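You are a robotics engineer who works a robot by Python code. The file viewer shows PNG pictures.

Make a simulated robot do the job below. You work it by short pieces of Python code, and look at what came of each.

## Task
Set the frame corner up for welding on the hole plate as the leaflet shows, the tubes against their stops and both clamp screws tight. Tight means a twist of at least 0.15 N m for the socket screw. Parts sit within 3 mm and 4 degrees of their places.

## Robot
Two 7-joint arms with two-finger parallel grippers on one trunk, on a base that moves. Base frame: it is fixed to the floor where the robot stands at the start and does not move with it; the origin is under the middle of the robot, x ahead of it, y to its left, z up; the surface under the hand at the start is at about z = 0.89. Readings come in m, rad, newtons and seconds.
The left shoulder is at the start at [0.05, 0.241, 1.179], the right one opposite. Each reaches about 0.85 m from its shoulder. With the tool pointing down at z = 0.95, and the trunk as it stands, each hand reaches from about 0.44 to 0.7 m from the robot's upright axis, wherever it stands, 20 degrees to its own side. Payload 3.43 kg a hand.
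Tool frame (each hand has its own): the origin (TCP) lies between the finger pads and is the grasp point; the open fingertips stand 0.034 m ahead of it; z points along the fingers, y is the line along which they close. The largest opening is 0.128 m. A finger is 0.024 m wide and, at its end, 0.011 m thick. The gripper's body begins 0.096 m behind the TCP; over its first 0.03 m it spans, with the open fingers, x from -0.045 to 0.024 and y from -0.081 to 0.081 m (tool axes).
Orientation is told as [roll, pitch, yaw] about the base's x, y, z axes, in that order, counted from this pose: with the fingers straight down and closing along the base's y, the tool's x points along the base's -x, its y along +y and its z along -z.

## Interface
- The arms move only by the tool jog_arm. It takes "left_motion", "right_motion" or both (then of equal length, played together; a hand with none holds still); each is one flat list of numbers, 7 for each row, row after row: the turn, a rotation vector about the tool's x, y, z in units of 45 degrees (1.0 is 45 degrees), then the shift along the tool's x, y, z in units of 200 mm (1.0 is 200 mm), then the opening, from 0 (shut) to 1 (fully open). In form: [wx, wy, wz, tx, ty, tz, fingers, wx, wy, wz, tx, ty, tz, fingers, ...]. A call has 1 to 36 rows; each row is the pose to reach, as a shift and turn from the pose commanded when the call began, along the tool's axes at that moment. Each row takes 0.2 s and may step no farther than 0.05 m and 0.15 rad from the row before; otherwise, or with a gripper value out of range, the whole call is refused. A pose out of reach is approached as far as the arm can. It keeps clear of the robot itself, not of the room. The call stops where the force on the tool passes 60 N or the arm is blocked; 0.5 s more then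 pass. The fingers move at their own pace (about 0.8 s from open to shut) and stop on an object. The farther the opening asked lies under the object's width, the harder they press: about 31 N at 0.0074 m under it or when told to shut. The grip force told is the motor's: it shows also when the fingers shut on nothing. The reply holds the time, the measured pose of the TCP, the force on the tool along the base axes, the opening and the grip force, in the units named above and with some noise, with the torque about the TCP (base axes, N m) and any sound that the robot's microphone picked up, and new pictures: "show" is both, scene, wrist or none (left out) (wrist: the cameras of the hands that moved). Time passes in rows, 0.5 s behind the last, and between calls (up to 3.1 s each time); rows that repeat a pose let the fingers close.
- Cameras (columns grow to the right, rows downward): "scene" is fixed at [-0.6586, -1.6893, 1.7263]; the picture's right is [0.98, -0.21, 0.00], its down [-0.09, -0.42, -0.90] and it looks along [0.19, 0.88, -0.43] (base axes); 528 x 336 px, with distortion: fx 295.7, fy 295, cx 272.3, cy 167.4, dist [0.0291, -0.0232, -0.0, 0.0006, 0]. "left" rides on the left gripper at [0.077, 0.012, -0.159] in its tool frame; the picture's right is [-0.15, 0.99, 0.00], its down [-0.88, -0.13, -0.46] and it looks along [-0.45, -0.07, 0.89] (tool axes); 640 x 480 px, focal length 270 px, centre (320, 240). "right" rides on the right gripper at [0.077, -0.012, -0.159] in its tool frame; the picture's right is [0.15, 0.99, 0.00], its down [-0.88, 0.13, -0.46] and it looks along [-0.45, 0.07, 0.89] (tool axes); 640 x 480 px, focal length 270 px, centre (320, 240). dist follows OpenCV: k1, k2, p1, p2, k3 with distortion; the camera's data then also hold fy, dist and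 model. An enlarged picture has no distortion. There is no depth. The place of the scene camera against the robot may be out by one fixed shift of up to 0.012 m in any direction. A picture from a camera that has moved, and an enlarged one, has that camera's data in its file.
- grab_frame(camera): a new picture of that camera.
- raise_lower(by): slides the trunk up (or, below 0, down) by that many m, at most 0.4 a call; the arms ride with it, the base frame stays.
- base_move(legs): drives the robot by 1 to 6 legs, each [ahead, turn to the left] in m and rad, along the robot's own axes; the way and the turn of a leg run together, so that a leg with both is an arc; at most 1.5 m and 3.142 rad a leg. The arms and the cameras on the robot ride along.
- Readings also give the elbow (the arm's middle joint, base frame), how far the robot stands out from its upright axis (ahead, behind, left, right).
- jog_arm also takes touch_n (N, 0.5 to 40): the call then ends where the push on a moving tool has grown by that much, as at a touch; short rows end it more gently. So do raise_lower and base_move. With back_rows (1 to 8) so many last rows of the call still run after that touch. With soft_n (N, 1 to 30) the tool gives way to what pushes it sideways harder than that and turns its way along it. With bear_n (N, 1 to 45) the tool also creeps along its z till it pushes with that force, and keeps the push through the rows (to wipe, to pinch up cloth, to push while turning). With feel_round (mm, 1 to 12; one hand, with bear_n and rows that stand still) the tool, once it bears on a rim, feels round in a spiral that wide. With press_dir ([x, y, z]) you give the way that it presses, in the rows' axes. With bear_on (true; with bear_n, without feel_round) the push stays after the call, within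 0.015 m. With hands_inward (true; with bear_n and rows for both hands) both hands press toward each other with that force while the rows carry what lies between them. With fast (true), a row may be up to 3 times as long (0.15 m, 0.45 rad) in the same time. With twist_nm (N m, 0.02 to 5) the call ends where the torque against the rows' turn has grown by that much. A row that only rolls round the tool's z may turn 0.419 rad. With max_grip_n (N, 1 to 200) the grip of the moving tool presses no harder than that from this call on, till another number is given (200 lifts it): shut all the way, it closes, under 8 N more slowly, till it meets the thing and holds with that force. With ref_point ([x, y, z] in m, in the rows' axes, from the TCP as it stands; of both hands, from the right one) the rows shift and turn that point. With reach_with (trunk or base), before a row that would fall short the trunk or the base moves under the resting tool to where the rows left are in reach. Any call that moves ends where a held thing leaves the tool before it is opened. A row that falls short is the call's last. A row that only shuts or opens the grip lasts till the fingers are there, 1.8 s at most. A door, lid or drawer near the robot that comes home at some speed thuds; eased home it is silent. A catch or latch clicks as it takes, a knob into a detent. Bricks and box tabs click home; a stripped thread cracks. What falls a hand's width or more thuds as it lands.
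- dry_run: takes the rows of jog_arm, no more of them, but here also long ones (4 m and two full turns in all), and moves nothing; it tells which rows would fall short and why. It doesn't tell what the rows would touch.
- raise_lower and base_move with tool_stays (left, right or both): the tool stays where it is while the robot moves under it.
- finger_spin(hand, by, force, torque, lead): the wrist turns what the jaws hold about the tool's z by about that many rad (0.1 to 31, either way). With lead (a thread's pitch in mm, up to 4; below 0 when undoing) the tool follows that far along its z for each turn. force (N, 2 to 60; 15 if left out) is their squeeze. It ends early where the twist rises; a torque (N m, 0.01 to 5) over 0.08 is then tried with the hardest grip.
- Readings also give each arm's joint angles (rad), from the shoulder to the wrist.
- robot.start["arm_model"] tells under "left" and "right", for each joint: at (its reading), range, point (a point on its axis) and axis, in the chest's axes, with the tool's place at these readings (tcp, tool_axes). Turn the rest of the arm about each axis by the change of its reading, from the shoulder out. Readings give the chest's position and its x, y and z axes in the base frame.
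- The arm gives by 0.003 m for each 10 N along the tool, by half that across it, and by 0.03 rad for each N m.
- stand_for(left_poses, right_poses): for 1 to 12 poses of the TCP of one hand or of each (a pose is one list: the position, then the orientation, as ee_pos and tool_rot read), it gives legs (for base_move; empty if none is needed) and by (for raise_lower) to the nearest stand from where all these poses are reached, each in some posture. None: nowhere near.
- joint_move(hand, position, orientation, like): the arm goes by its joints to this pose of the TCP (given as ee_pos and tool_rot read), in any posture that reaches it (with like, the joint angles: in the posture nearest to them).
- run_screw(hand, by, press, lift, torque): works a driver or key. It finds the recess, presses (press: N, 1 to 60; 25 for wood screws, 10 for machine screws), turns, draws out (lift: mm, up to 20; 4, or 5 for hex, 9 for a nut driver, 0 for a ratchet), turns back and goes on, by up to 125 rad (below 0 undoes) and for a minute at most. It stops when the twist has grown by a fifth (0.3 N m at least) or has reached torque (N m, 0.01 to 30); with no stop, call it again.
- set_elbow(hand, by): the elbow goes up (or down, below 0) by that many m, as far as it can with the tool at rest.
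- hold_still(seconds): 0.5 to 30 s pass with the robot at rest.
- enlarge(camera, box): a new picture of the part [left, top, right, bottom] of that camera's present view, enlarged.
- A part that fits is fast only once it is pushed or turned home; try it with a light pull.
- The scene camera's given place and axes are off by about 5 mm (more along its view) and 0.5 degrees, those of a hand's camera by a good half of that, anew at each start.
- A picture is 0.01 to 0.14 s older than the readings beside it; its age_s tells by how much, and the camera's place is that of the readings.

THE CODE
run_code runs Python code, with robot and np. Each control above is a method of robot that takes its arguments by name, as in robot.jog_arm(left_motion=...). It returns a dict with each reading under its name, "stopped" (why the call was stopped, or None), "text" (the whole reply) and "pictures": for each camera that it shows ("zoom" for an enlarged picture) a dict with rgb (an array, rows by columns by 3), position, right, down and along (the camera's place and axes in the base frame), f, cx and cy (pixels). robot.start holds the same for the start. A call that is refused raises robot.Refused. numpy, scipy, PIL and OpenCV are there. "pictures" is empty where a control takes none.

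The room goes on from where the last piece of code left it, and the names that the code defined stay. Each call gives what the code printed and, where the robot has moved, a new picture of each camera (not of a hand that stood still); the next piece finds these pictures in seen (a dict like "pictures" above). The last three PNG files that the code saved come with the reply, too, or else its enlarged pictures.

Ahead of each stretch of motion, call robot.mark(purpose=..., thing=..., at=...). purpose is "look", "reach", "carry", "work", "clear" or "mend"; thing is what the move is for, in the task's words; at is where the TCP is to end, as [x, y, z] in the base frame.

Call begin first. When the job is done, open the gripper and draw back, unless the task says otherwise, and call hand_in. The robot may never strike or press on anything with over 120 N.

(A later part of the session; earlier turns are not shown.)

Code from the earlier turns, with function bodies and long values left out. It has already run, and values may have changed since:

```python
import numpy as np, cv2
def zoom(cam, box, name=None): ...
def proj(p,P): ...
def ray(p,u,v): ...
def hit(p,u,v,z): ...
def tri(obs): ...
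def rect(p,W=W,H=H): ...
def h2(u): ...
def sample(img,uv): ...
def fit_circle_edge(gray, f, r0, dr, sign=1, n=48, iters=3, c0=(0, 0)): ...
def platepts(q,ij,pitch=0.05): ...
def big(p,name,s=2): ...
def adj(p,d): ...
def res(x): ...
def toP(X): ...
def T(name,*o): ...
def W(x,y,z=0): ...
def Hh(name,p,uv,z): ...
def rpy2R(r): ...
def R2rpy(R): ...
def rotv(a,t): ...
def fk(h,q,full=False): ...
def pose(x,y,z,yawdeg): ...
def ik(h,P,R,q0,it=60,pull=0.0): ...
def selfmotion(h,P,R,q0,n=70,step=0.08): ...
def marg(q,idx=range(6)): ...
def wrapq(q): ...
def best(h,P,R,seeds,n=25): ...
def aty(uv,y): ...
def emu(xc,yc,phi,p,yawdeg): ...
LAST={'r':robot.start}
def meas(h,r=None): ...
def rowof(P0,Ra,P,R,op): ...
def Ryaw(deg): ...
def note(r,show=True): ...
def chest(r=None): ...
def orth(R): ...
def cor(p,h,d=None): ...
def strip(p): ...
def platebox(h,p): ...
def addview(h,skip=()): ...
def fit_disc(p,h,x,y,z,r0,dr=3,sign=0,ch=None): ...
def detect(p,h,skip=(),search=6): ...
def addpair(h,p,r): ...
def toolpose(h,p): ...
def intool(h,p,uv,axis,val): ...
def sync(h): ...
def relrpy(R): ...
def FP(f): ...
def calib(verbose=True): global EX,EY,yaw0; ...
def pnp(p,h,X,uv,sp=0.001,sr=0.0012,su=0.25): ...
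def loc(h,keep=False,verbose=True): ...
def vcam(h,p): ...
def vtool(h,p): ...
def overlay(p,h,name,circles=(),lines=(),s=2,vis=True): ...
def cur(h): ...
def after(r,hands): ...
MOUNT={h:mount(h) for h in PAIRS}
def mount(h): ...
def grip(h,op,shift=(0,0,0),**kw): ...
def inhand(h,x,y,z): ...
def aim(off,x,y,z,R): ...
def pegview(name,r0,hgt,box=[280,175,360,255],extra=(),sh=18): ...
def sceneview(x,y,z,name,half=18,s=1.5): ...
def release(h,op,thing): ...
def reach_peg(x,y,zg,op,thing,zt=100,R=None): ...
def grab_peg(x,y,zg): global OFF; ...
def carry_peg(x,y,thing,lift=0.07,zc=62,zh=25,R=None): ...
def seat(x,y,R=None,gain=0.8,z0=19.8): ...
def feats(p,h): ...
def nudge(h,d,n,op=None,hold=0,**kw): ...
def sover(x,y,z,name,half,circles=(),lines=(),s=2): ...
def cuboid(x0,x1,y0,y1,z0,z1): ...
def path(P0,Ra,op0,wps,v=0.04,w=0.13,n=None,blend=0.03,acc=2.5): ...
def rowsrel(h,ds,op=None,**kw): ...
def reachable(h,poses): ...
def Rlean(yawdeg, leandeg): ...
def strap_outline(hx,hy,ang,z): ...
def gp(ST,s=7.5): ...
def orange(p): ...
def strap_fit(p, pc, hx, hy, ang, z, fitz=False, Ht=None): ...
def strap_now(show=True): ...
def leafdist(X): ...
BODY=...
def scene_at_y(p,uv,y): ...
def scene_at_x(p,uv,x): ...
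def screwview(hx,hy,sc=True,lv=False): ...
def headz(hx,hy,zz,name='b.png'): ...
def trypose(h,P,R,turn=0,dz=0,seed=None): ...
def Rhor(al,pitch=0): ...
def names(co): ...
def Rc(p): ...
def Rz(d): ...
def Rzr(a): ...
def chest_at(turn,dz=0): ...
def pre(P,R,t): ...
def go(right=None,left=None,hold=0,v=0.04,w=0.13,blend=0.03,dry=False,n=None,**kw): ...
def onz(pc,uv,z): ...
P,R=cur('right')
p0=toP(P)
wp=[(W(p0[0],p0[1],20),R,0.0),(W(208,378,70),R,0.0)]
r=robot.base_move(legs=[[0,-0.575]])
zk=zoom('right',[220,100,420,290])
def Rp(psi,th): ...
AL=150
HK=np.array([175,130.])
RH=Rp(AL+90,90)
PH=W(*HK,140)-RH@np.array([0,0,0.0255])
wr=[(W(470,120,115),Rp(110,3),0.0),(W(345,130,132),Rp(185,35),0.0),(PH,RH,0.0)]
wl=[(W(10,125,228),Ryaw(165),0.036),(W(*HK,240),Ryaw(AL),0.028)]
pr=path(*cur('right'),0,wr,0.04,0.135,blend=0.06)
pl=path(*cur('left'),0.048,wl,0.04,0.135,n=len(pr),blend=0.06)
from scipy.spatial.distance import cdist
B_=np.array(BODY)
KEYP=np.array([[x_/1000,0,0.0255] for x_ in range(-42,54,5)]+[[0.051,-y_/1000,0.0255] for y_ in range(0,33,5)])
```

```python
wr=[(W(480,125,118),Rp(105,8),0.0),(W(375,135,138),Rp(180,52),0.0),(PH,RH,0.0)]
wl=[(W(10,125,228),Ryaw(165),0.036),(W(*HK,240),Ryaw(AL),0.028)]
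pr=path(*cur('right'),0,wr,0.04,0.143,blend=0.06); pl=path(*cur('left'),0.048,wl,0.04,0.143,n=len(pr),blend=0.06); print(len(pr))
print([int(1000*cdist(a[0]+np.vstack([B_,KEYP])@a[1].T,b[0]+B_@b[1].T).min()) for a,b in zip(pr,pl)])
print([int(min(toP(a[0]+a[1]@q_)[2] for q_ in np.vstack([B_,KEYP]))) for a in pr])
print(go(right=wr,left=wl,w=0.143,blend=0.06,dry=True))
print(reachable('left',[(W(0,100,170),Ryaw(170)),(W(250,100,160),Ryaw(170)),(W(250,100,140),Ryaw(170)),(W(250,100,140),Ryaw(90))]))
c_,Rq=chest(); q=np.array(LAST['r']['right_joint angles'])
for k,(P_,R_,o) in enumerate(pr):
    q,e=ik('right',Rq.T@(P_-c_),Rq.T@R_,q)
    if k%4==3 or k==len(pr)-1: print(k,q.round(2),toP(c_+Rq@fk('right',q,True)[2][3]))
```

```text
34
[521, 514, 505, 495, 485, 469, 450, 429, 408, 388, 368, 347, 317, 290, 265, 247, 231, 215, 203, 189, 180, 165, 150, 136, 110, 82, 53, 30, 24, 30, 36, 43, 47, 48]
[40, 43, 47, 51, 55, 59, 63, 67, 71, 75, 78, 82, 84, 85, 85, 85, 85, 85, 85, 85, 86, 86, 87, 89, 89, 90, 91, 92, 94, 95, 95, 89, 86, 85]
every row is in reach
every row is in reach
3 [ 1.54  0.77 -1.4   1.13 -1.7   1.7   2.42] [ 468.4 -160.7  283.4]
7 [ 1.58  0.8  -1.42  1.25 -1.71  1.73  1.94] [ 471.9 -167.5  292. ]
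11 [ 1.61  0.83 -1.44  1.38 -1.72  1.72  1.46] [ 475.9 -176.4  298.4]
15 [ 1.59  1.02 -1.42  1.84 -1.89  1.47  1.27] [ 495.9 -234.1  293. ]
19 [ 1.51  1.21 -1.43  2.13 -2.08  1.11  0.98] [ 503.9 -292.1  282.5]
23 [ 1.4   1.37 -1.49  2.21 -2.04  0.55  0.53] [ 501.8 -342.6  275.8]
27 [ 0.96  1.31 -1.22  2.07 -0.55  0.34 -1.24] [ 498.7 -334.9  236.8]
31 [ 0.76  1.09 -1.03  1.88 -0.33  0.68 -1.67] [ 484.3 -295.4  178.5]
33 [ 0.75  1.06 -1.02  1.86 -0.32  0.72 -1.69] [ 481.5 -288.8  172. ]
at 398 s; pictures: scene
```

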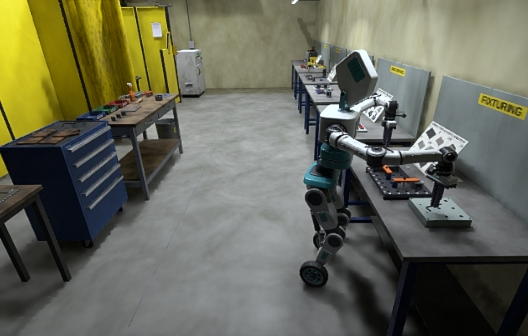

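```python
wr=[(W(470,125,115),Rp(112,3),0.0),(W(335,112,132),Rp(207,42),0.0),(PH,RH,0.0)]
wl=[(W(-10,125,240),Ryaw(166),0.036),(W(*HK,248),Ryaw(AL),0.028)]
pr=path(*cur('right'),0,wr,0.04,0.143,blend=0.06); pl=path(*cur('left'),0.048,wl,0.04,0.143,n=len(pr),blend=0.06); print(len(pr))
print([int(1000*cdist(a[0]+np.vstack([B_,KEYP])@a[1].T,b[0]+B_@b[1].T).min()) for a,b in zip(pr,pl)])
print([int(1000*cdist(a[0]+B_@a[1].T,b[0]+B_@b[1].T).min()) for a,b in zip(pr,pl)][-12:])
print([int(min(toP(a[0]+a[1]@q_)[2] for q_ in np.vstack([B_,KEYP]))) for a in pr])
print(go(right=wr,left=wl,w=0.143,blend=0.06,dry=True))
q=np.array(LAST['r']['right_joint angles'])
for k,(P_,R_,o) in enumerate(pr):
    q,e=ik('right',Rq.T@(P_-c_),Rq.T@R_,q)
    if k%3==2 or k==len(pr)-1: print(k,q.round(2),toP(c_+Rq@fk('right',q,True)[2][3]))
```

```text
36
[521, 516, 508, 500, 491, 482, 467, 450, 432, 416, 401, 382, 365, 342, 318, 294, 271, 251, 236, 222, 205, 191, 173, 160, 150, 126, 97, 72, 52, 39, 37, 39, 43, 48, 52, 52]
[150, 135, 114, 96, 83, 73, 67, 67, 70, 73, 75, 76]
[40, 43, 46, 50, 53, 57, 61, 64, 68, 71, 74, 77, 79, 81, 82, 82, 82, 83, 84, 84, 83, 83, 83, 83, 83, 84, 84, 85, 86, 88, 91, 93, 95, 92, 87, 85]
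every row is in reach
2 [ 1.52  0.77 -1.39  1.1  -1.68  1.69  2.54] [ 468.4 -160.8  280. ]
5 [ 1.54  0.79 -1.4   1.17 -1.67  1.71  2.18] [ 470.5 -164.7  284.9]
8 [ 1.57  0.8  -1.4   1.24 -1.67  1.72  1.81] [ 472.6 -168.9  289.6]
11 [ 1.58  0.82 -1.4   1.31 -1.66  1.73  1.45] [ 474.5 -173.   293.2]
14 [ 1.58  0.91 -1.38  1.53 -1.68  1.65  1.19] [ 485.7 -199.9  292.4]
17 [ 1.54  1.04 -1.35  1.79 -1.71  1.47  0.94] [ 496.9 -238.2  286.1]
20 [ 1.48  1.15 -1.32  1.96 -1.7   1.26  0.62] [ 502.5 -273.6  279.7]
23 [ 1.42  1.24 -1.29  2.04 -1.61  1.06  0.21] [ 504.  -300.5  274.5]
26 [ 1.3   1.3  -1.27  2.07 -1.37  0.79 -0.27] [ 503.  -322.6  266. ]
29 [ 1.02  1.27 -1.17  2.02 -0.78  0.56 -1.03] [ 499.6 -323.2  236.9]
32 [ 0.76  1.11 -1.    1.91 -0.43  0.66 -1.54] [ 486.7 -300.9  184.8]
35 [ 0.7   1.04 -0.96  1.86 -0.37  0.73 -1.65] [ 478.4 -290.4  164.5]
at 398 s; pictures: scene
```

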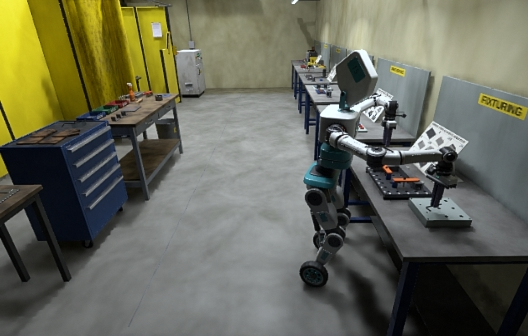

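```python
robot.mark(purpose='carry',thing='hex key',at=list(PH))
r=go(right=wr,left=wl,w=0.143,blend=0.06)
print(toP(r['right_elbow']),toP(r['left_elbow']))
def keyR():
    P,R=cur('right'); return [toP(P+R@(np.array(q_)/1000)) for q_ in [(-41,0.9,25.5),(51.7,-0.2,25.5),(51.7,-32.2,25.5)]]
K=keyR(); print(K)
overlay(zoom('right',[200,60,440,290]),'right','a.png',lines=[K],s=2)
overlay(zoom('left',[240,150,400,290]),'left','b.png',lines=[K],s=2)
sover(*HK,175,'c.png',22,[],[K])
```

```text
t=405.8 stopped: None ['stops so far: 1']
  right ee [197.9 116.5 141.4] F [-0.5  0.3  0.1] M [ 0.023  0.036 -0.02 ] w 6.3 g 19.3 q [ 0.68  1.04 -0.93  1.86 -0.39  0.73 -1.64]
no features
  left ee [175.8 129.9 249.7] F [-0.8 -0.3  0.7] M [ 0.038 -0.033 -0.01 ] w 29.3 g 0.0 q [ 1.99 -0.05 -1.5   1.12 -1.21  1.78  1.08]
  loc left 3 feat, maxres 0.05 P [174.8 130.5 249. ] rpy [ 1.0000e-01 -6.0000e-02  1.4971e+02] dv [ 0.1  0.6 -0.3 -0.2  0.1 -0.1]
[ 476.8 -294.6  159.5] [-115.   120.5  413.1]
[array([175.6, 131.2,  98.7]), array([175.3, 130.3, 191.4]), array([159.3, 102.6, 191.4])]
at 406 s; pictures: scene, right, left, a.png, b.png, c.png
```

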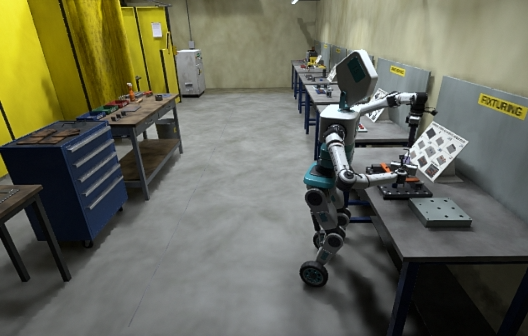

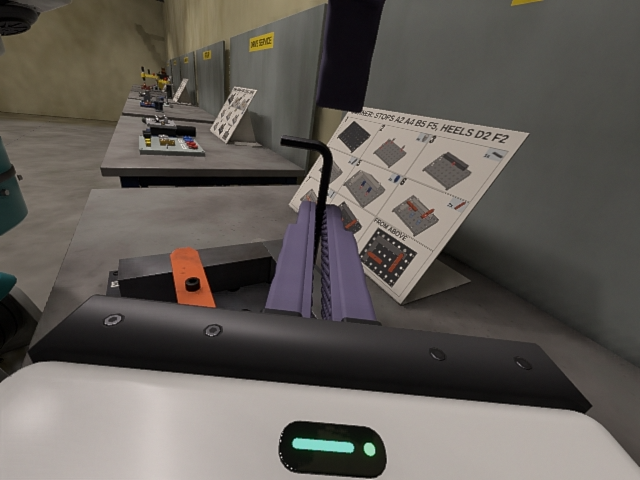

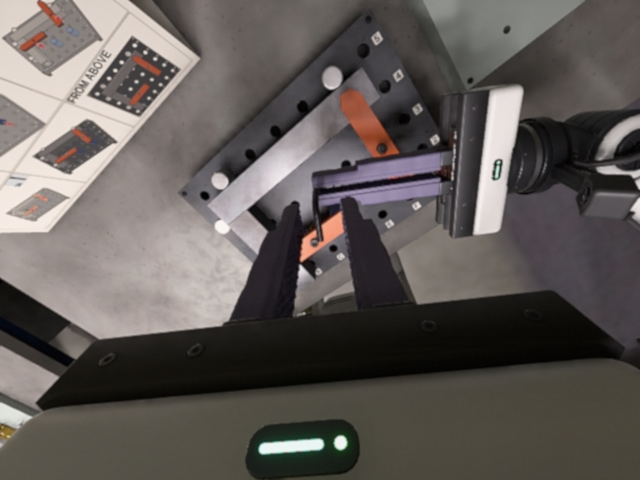

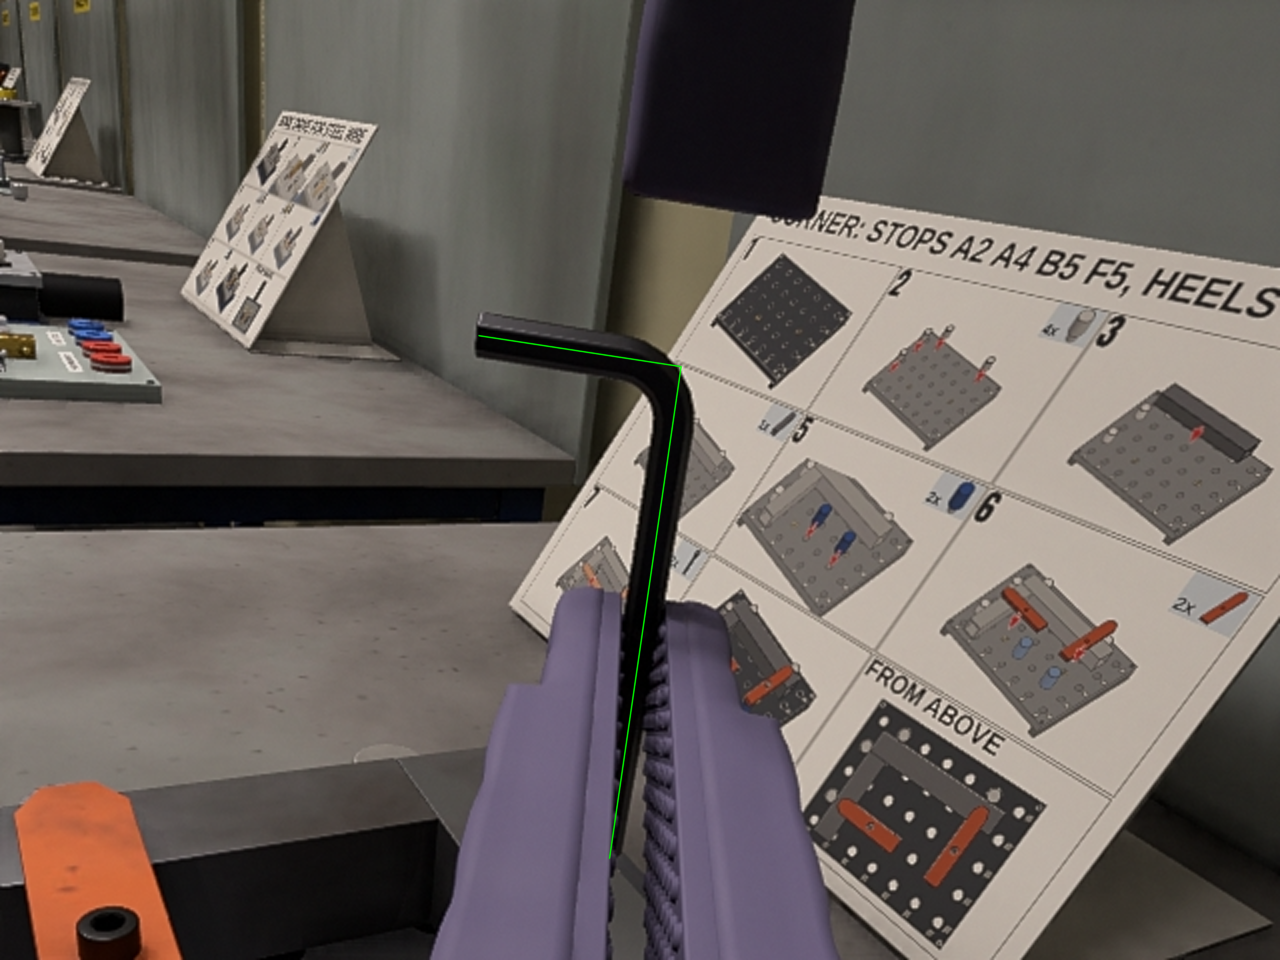

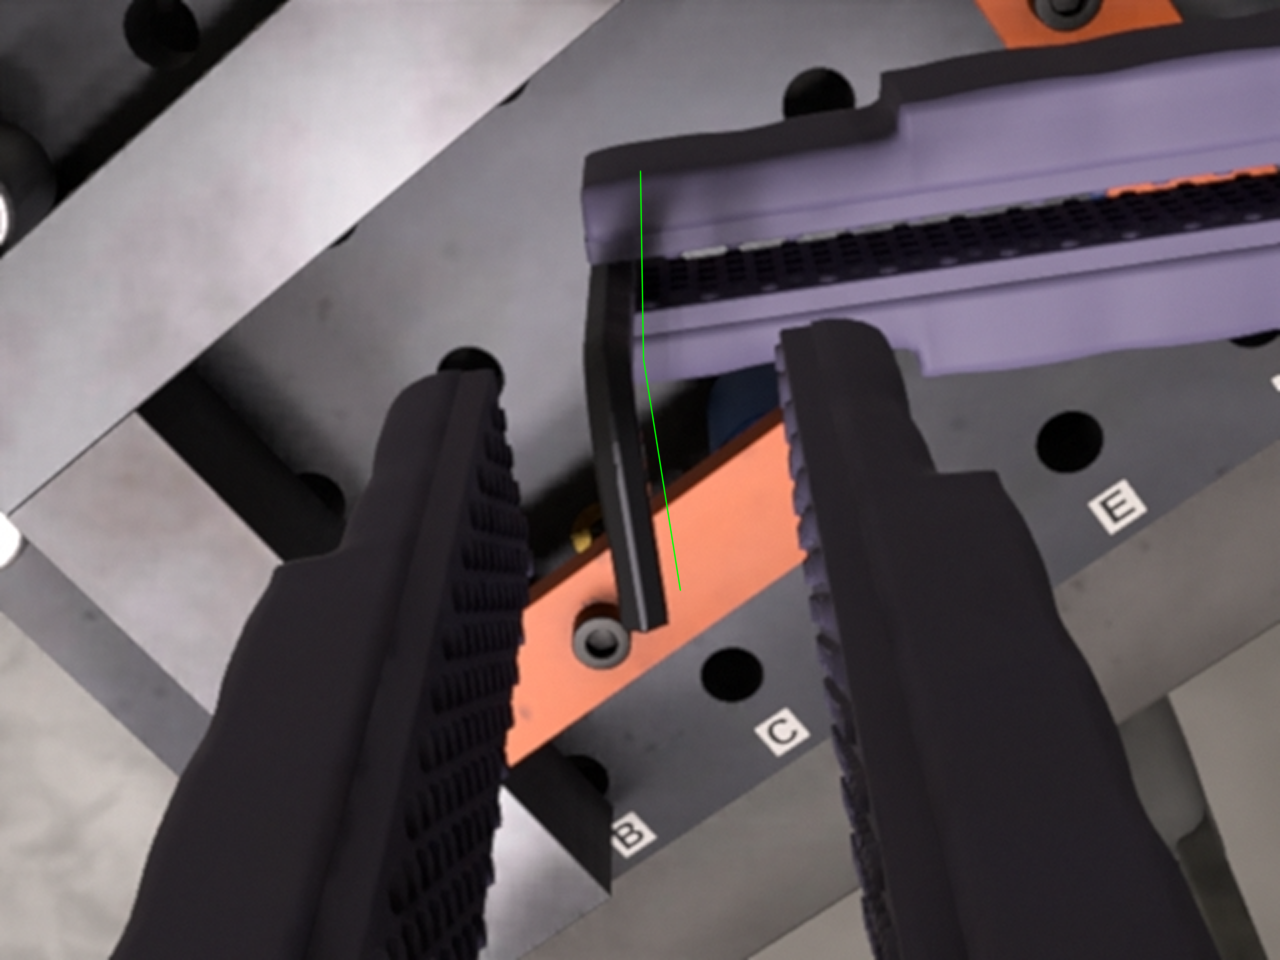

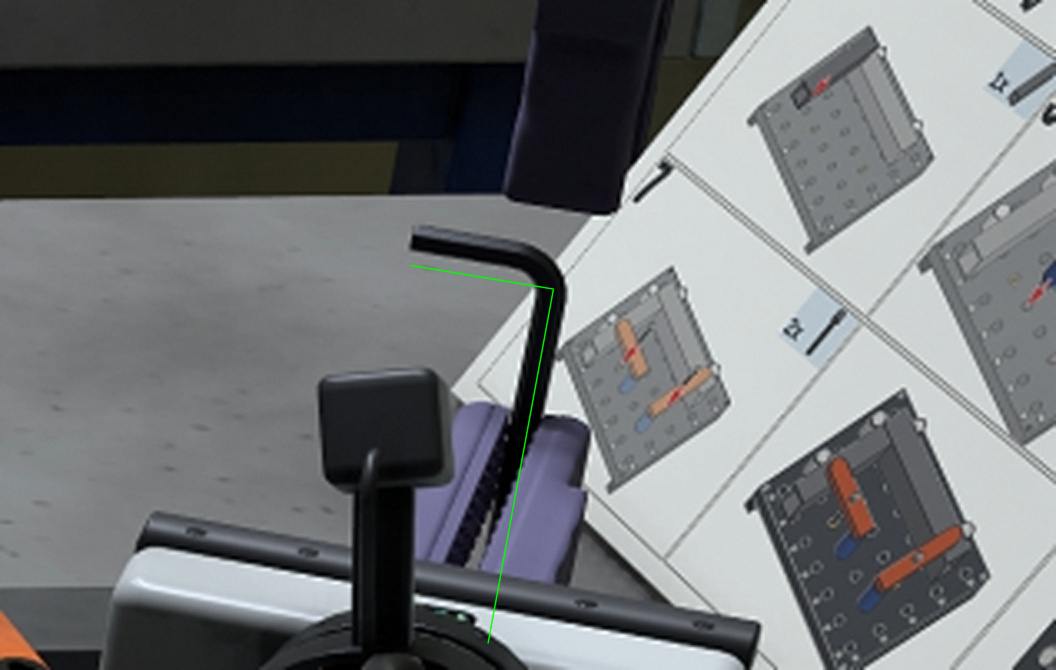

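```python
zl=zoom('left',[290,170,350,250]); zs=sover(*HK,190,'c.png',14,[],[K]); big(zl,'b.png'); big(zs,'c.png')
print(MOUNT)
```

```text
{'right': (array([ 0.07739077, -0.01187664, -0.15925017]), array([[ 1.46947450e-01, -8.80274942e-01, -4.51134652e-01],
       [ 9.89144299e-01,  1.30752303e-01,  6.70625870e-02],
       [-4.66203076e-05, -4.56091945e-01,  8.89932658e-01]])), 'left': (array([ 0.07653894,  0.01208198, -0.16104986]), array([[-1.47445493e-01, -8.80851308e-01, -4.49845306e-01],
       [ 9.89069912e-01, -1.31649124e-01, -6.64019336e-02],
       [-7.31510392e-04, -4.54719123e-01,  8.90634596e-01]]))}
at 406 s; pictures: b.png, c.png
```

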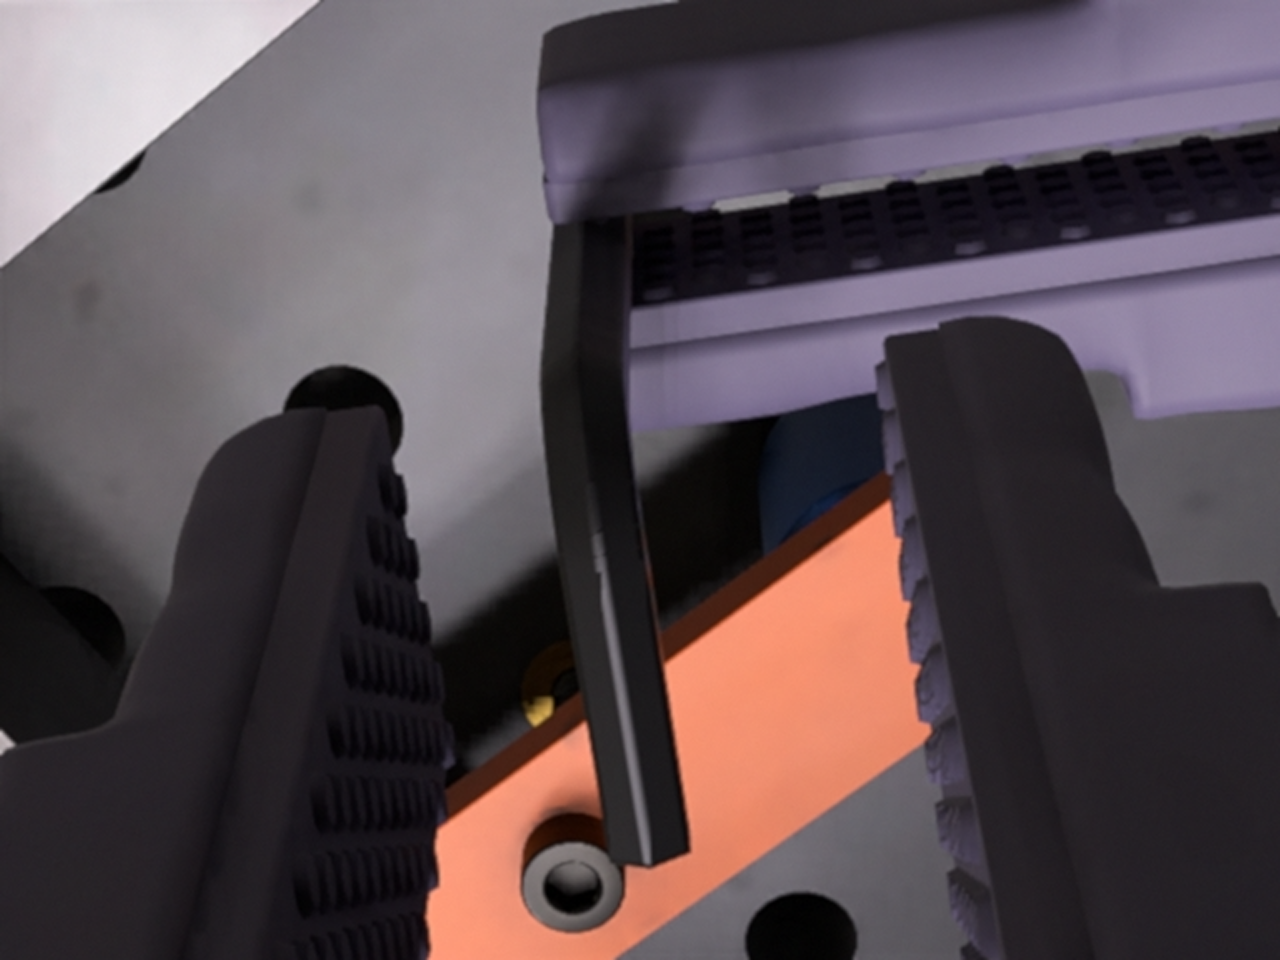

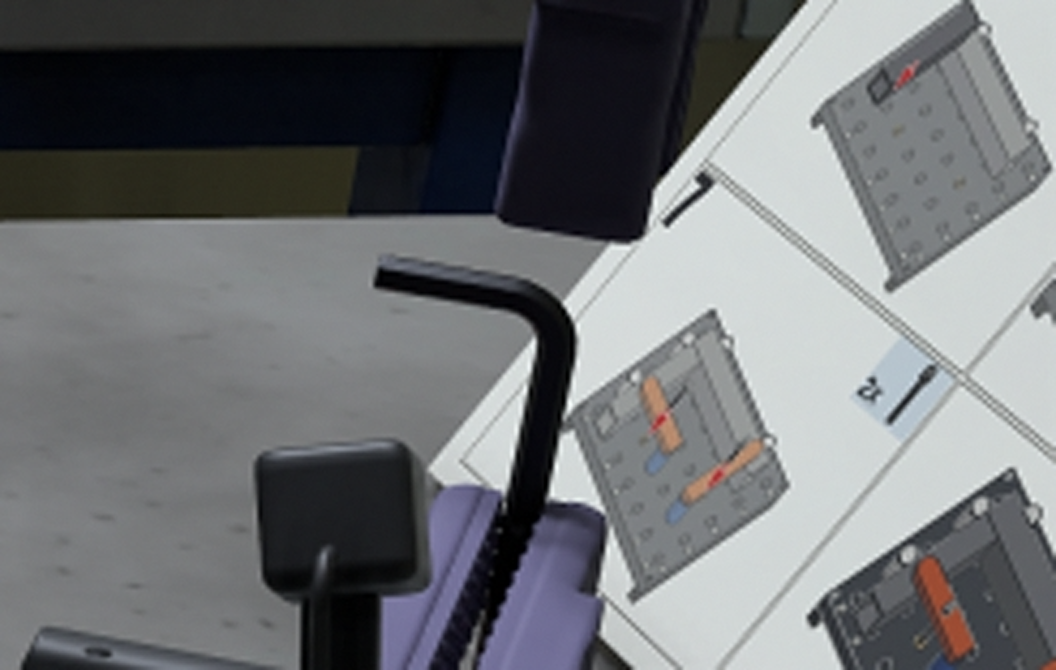

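```python
pl_=vcam('left',zl); ps_=cor(zs,'scene')
X,e=tri([(pl_,*h2((651,850))),(ps_,*h2((378,272)))]); print(toP(X),e)
dK=toP(X)-K[2]; print(dK)
K2=[k_+dK for k_ in K]
overlay(zl,'left','b.png',lines=[K2],s=2); overlay(zs,'scene','c.png',lines=[K2],s=2)
P,R=cur('left'); print([(R.T@(W(*k_)-P)*1000).round(1) for k_ in K2])
big(zoom('left',[305,232,325,250]),'a.png')
```

```text
[154.8 104.  196.7] [array([-0.1, -2.6]), array([-0.9, -0.6])]
[-4.5  1.4  5.3]
[array([ 1.00e-01, -4.50e+00,  1.45e+02]), array([-0.9, -4.2, 52.3]), array([-32.9,  -4. ,  52.3])]
at 406 s; pictures: b.png, c.png, a.png
```

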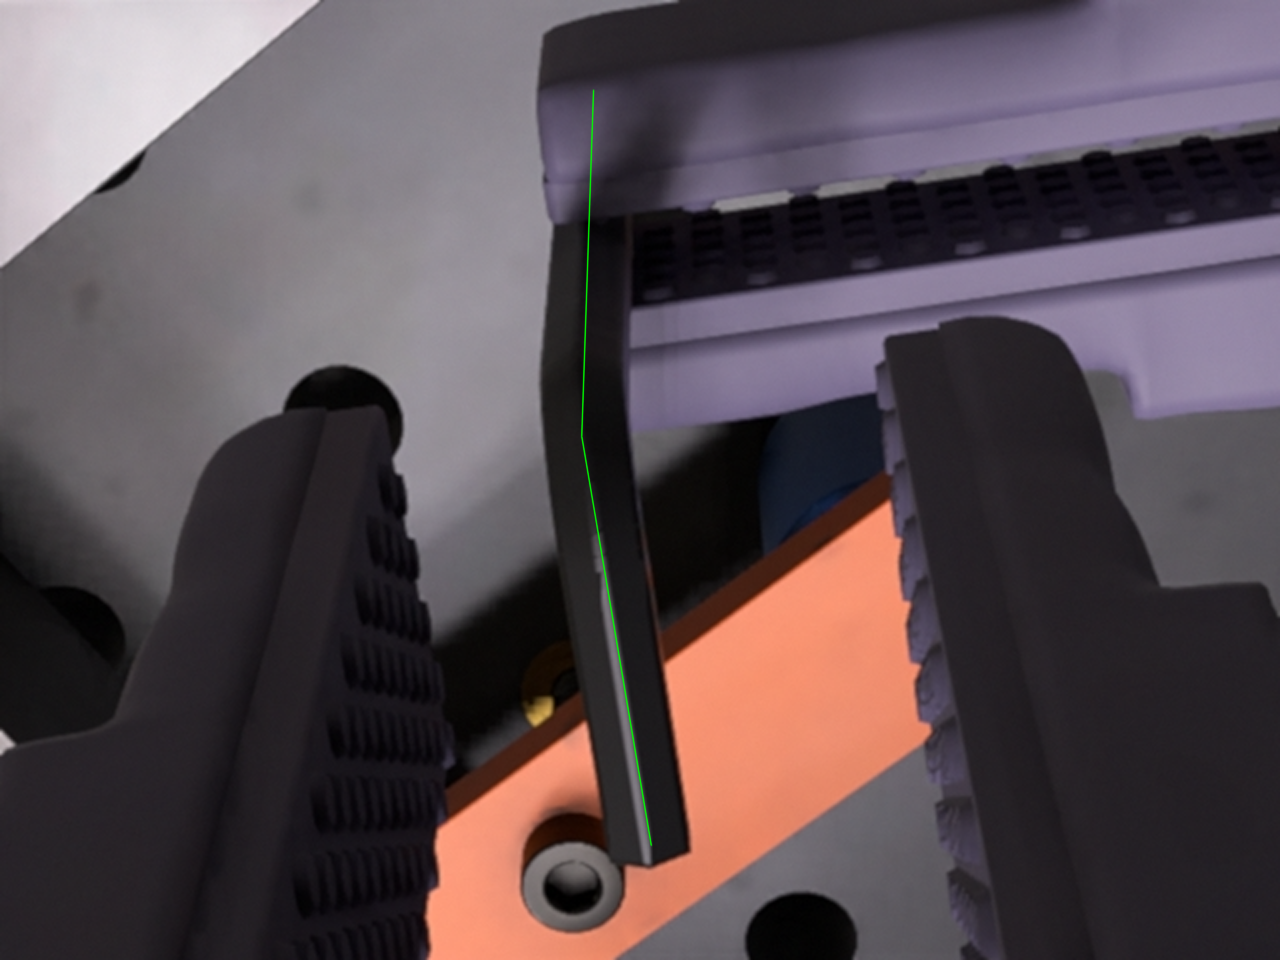

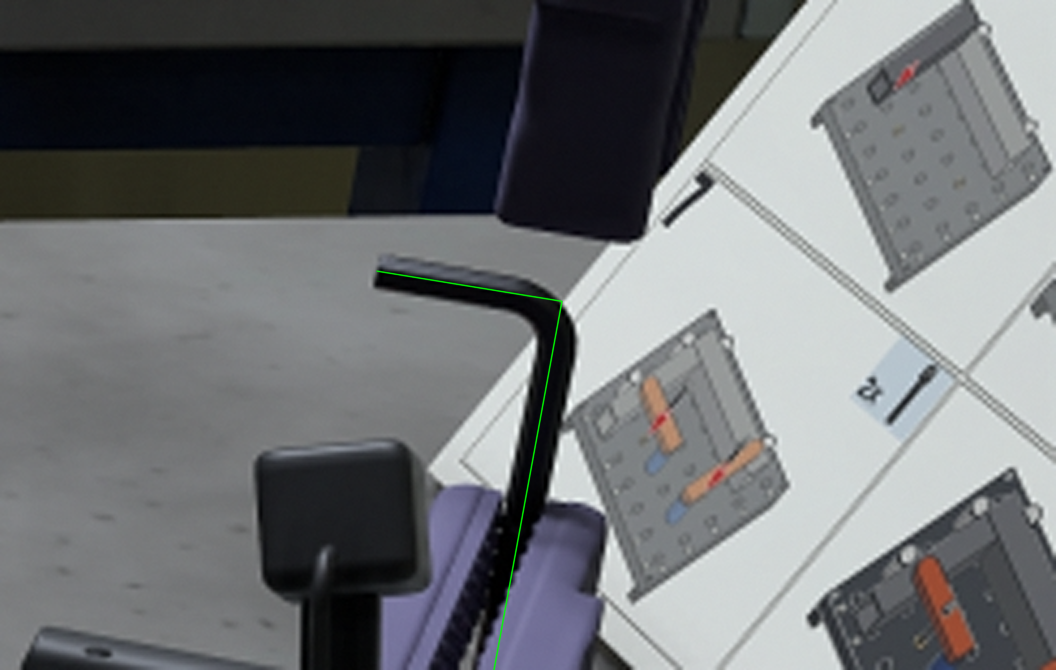

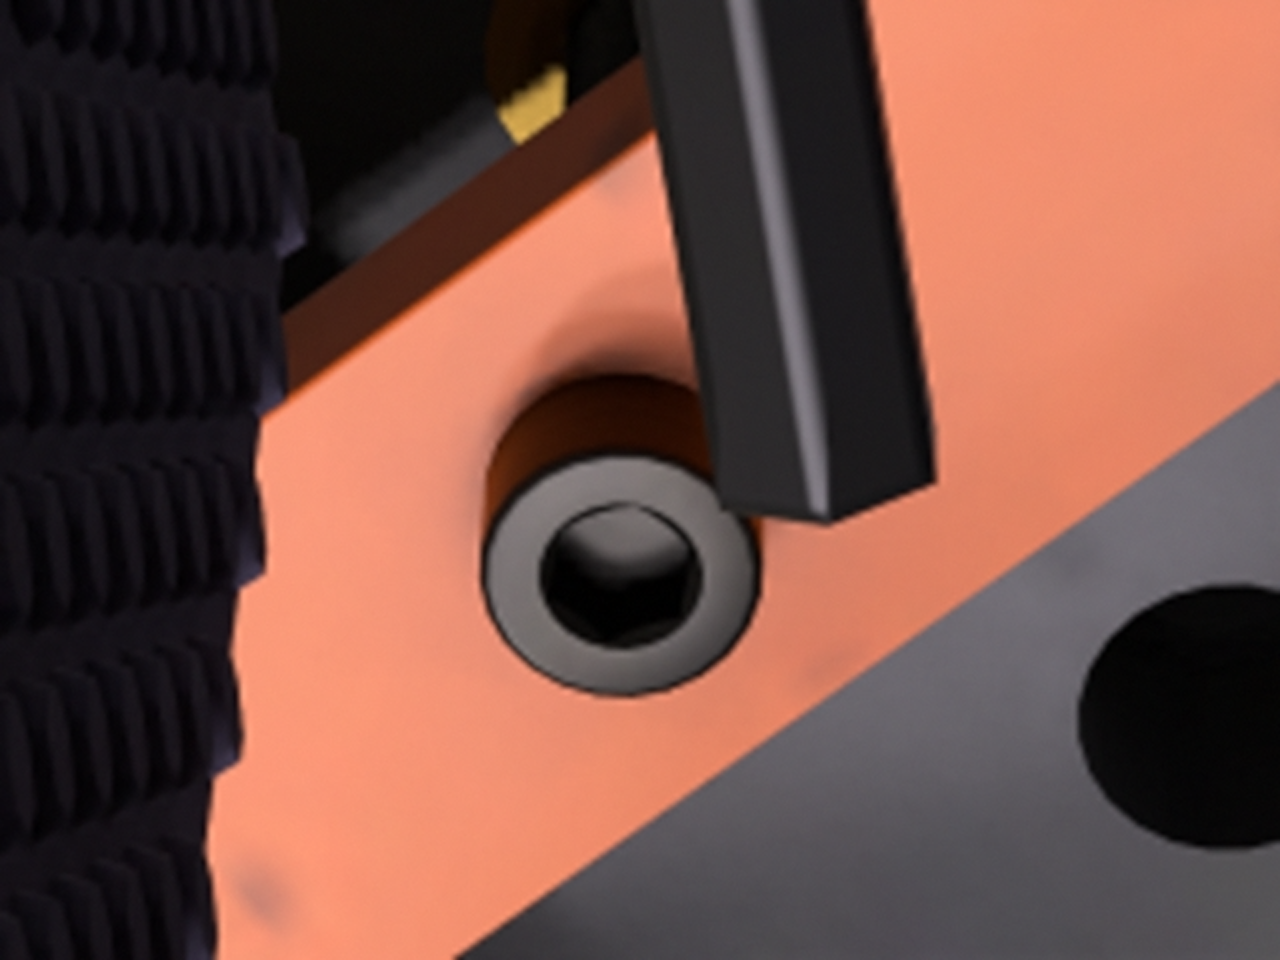

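```python
P,R=cur('left'); RL=Ryaw(150.0)
cor_=W(*K2[1]); Pt=cor_-RL@np.array([-0.0002,0.00135,-0.003]); print(toP(Pt))
wl=[(Pt+[0,0,0.030],RL,0.024),(Pt,RL,0.024)]
robot.mark(purpose='reach',thing='hex key',at=list(Pt))
r=go(left=wl,v=0.015,blend=0.012)
P,R=cur('left'); print([(R.T@(W(*k_)-P)*1000).round(1) for k_ in K2])
zl=zoom('left',[270,170,370,290]); overlay(zl,'left','b.png',lines=[K2],s=2)
overlay(zoom('right',[260,100,400,220]),'right','a.png',lines=[K],s=2)
zs=sover(*HK,190,'c.png',14,[],[K2])
```

```text
[169.7 132.5 193.7]
t=407.5 stopped: None ['stops so far: 1']
  left ee [171.5 132.2 193.3] F [1.  0.4 0.1] M [ 0.024 -0.015  0.   ] w 24.9 g 0.0 q [ 1.9   0.   -1.55  1.25 -1.26  1.69  1.13]
  loc left 5 feat, maxres 0.20 P [169.8 132.8 192.1] rpy [1.5000e-01 5.0000e-02 1.5033e+02] dv [-0.1  0.8 -0.1 -0.2 -0.4  0.5]
[array([ 0.4,  1. , 88.1]), array([-0.4,  1.5, -4.6]), array([-32.4,   1.3,  -4.7])]
at 408 s; pictures: scene, right, left, b.png, a.png, c.png
```

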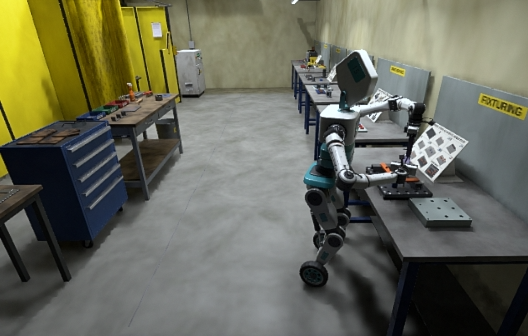

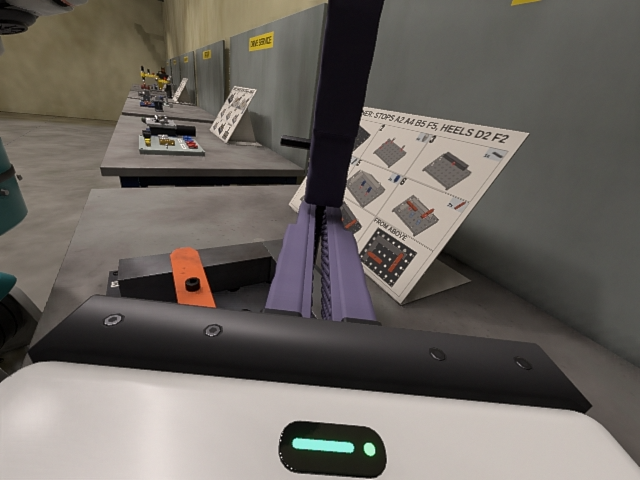

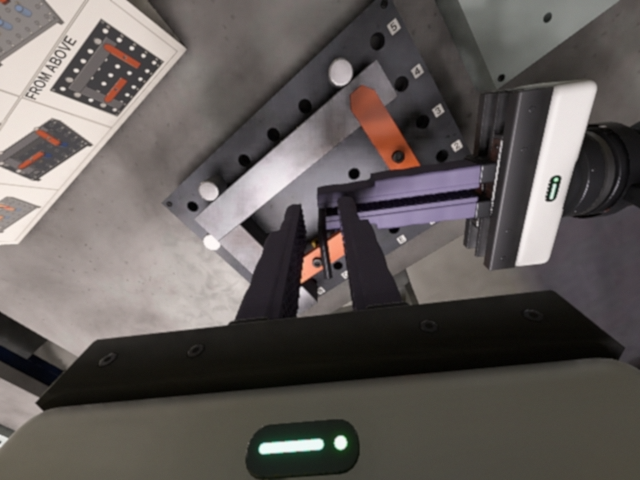

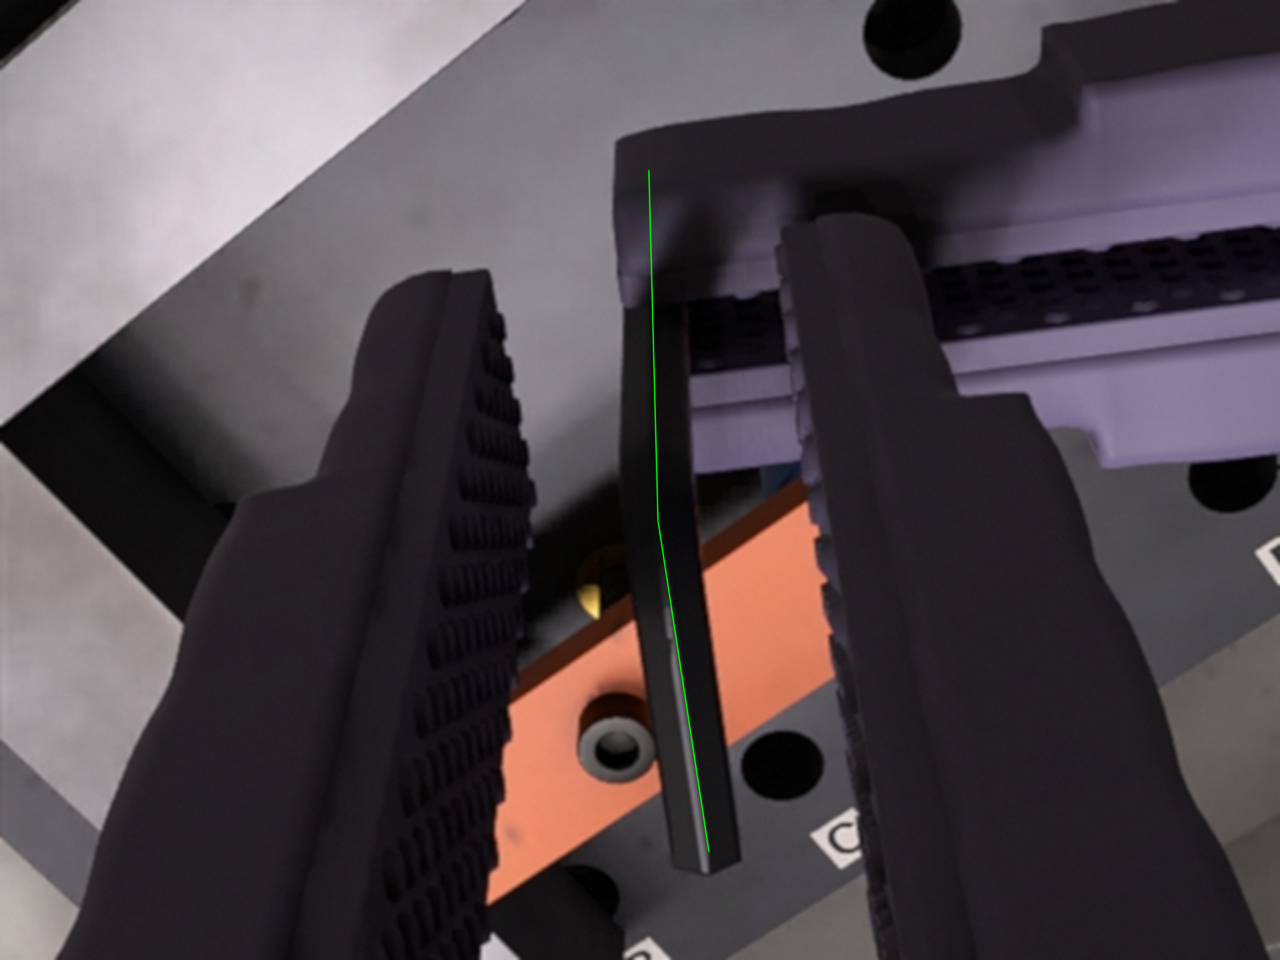

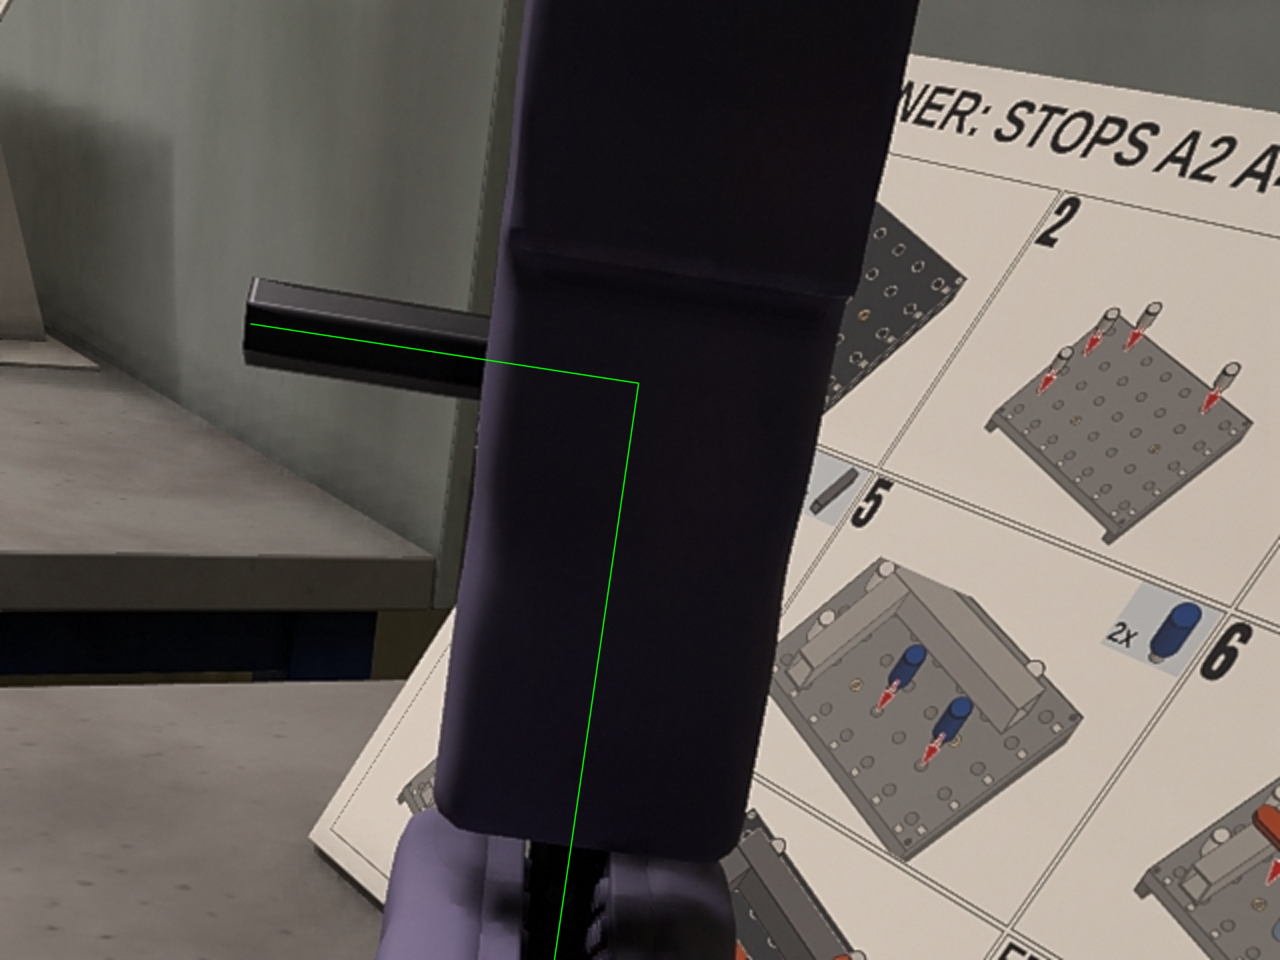

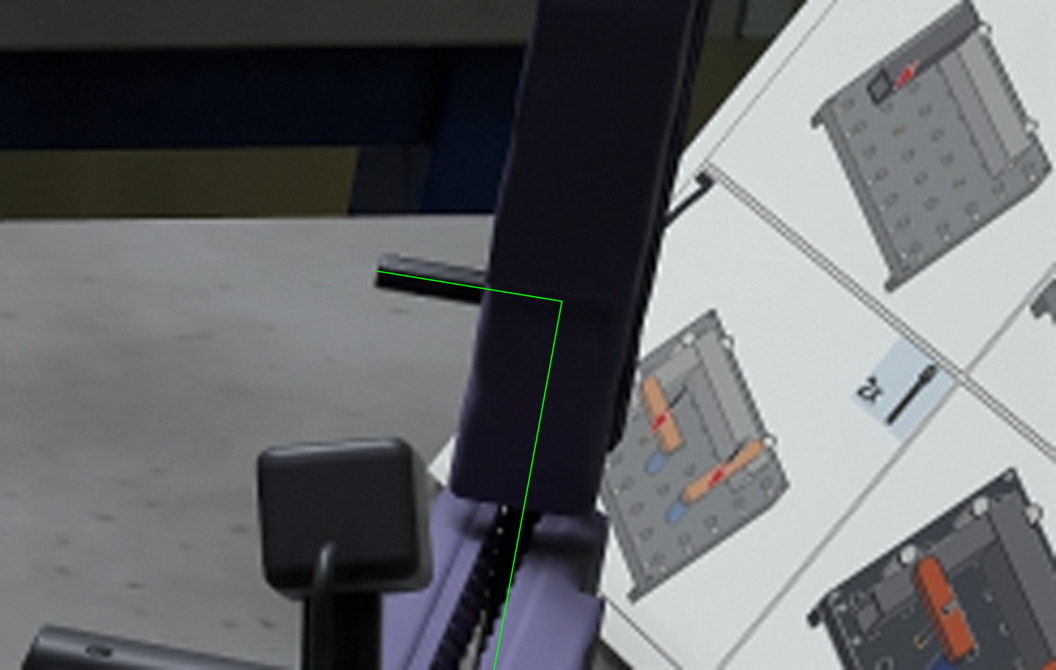

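```python
r=grip('left',0.0,max_grip_n=200)
print('right F',FP(r['right_force']),r['right_width'])
zl=zoom('left',[270,170,370,290]); overlay(zl,'left','b.png',lines=[K2],s=2)
HAND=dict(L=cur('left'),R=cur('right'),qL=r['left_joint angles'],qR=r['right_joint angles'],K=K2)
```

```text
t=408.3 stopped: None ['stops so far: 1']
  left ee [171.7 132.  193.2] F [-0.3 -0.9 -0.9] M [-0.031  0.004  0.02 ] w 5.1 g 31.2 q [ 1.9   0.   -1.55  1.25 -1.26  1.68  1.13]
  loc left 5 feat, maxres 0.09 P [169.8 132.7 192.3] rpy [1.7000e-01 5.0000e-02 1.5028e+02] dv [-0.1  0.8 -0.5 -0.2 -0.7  1.2]
right F [ 0.5  0.6 -0.7] 0.0063
at 408 s; pictures: scene, right, left, b.png
```

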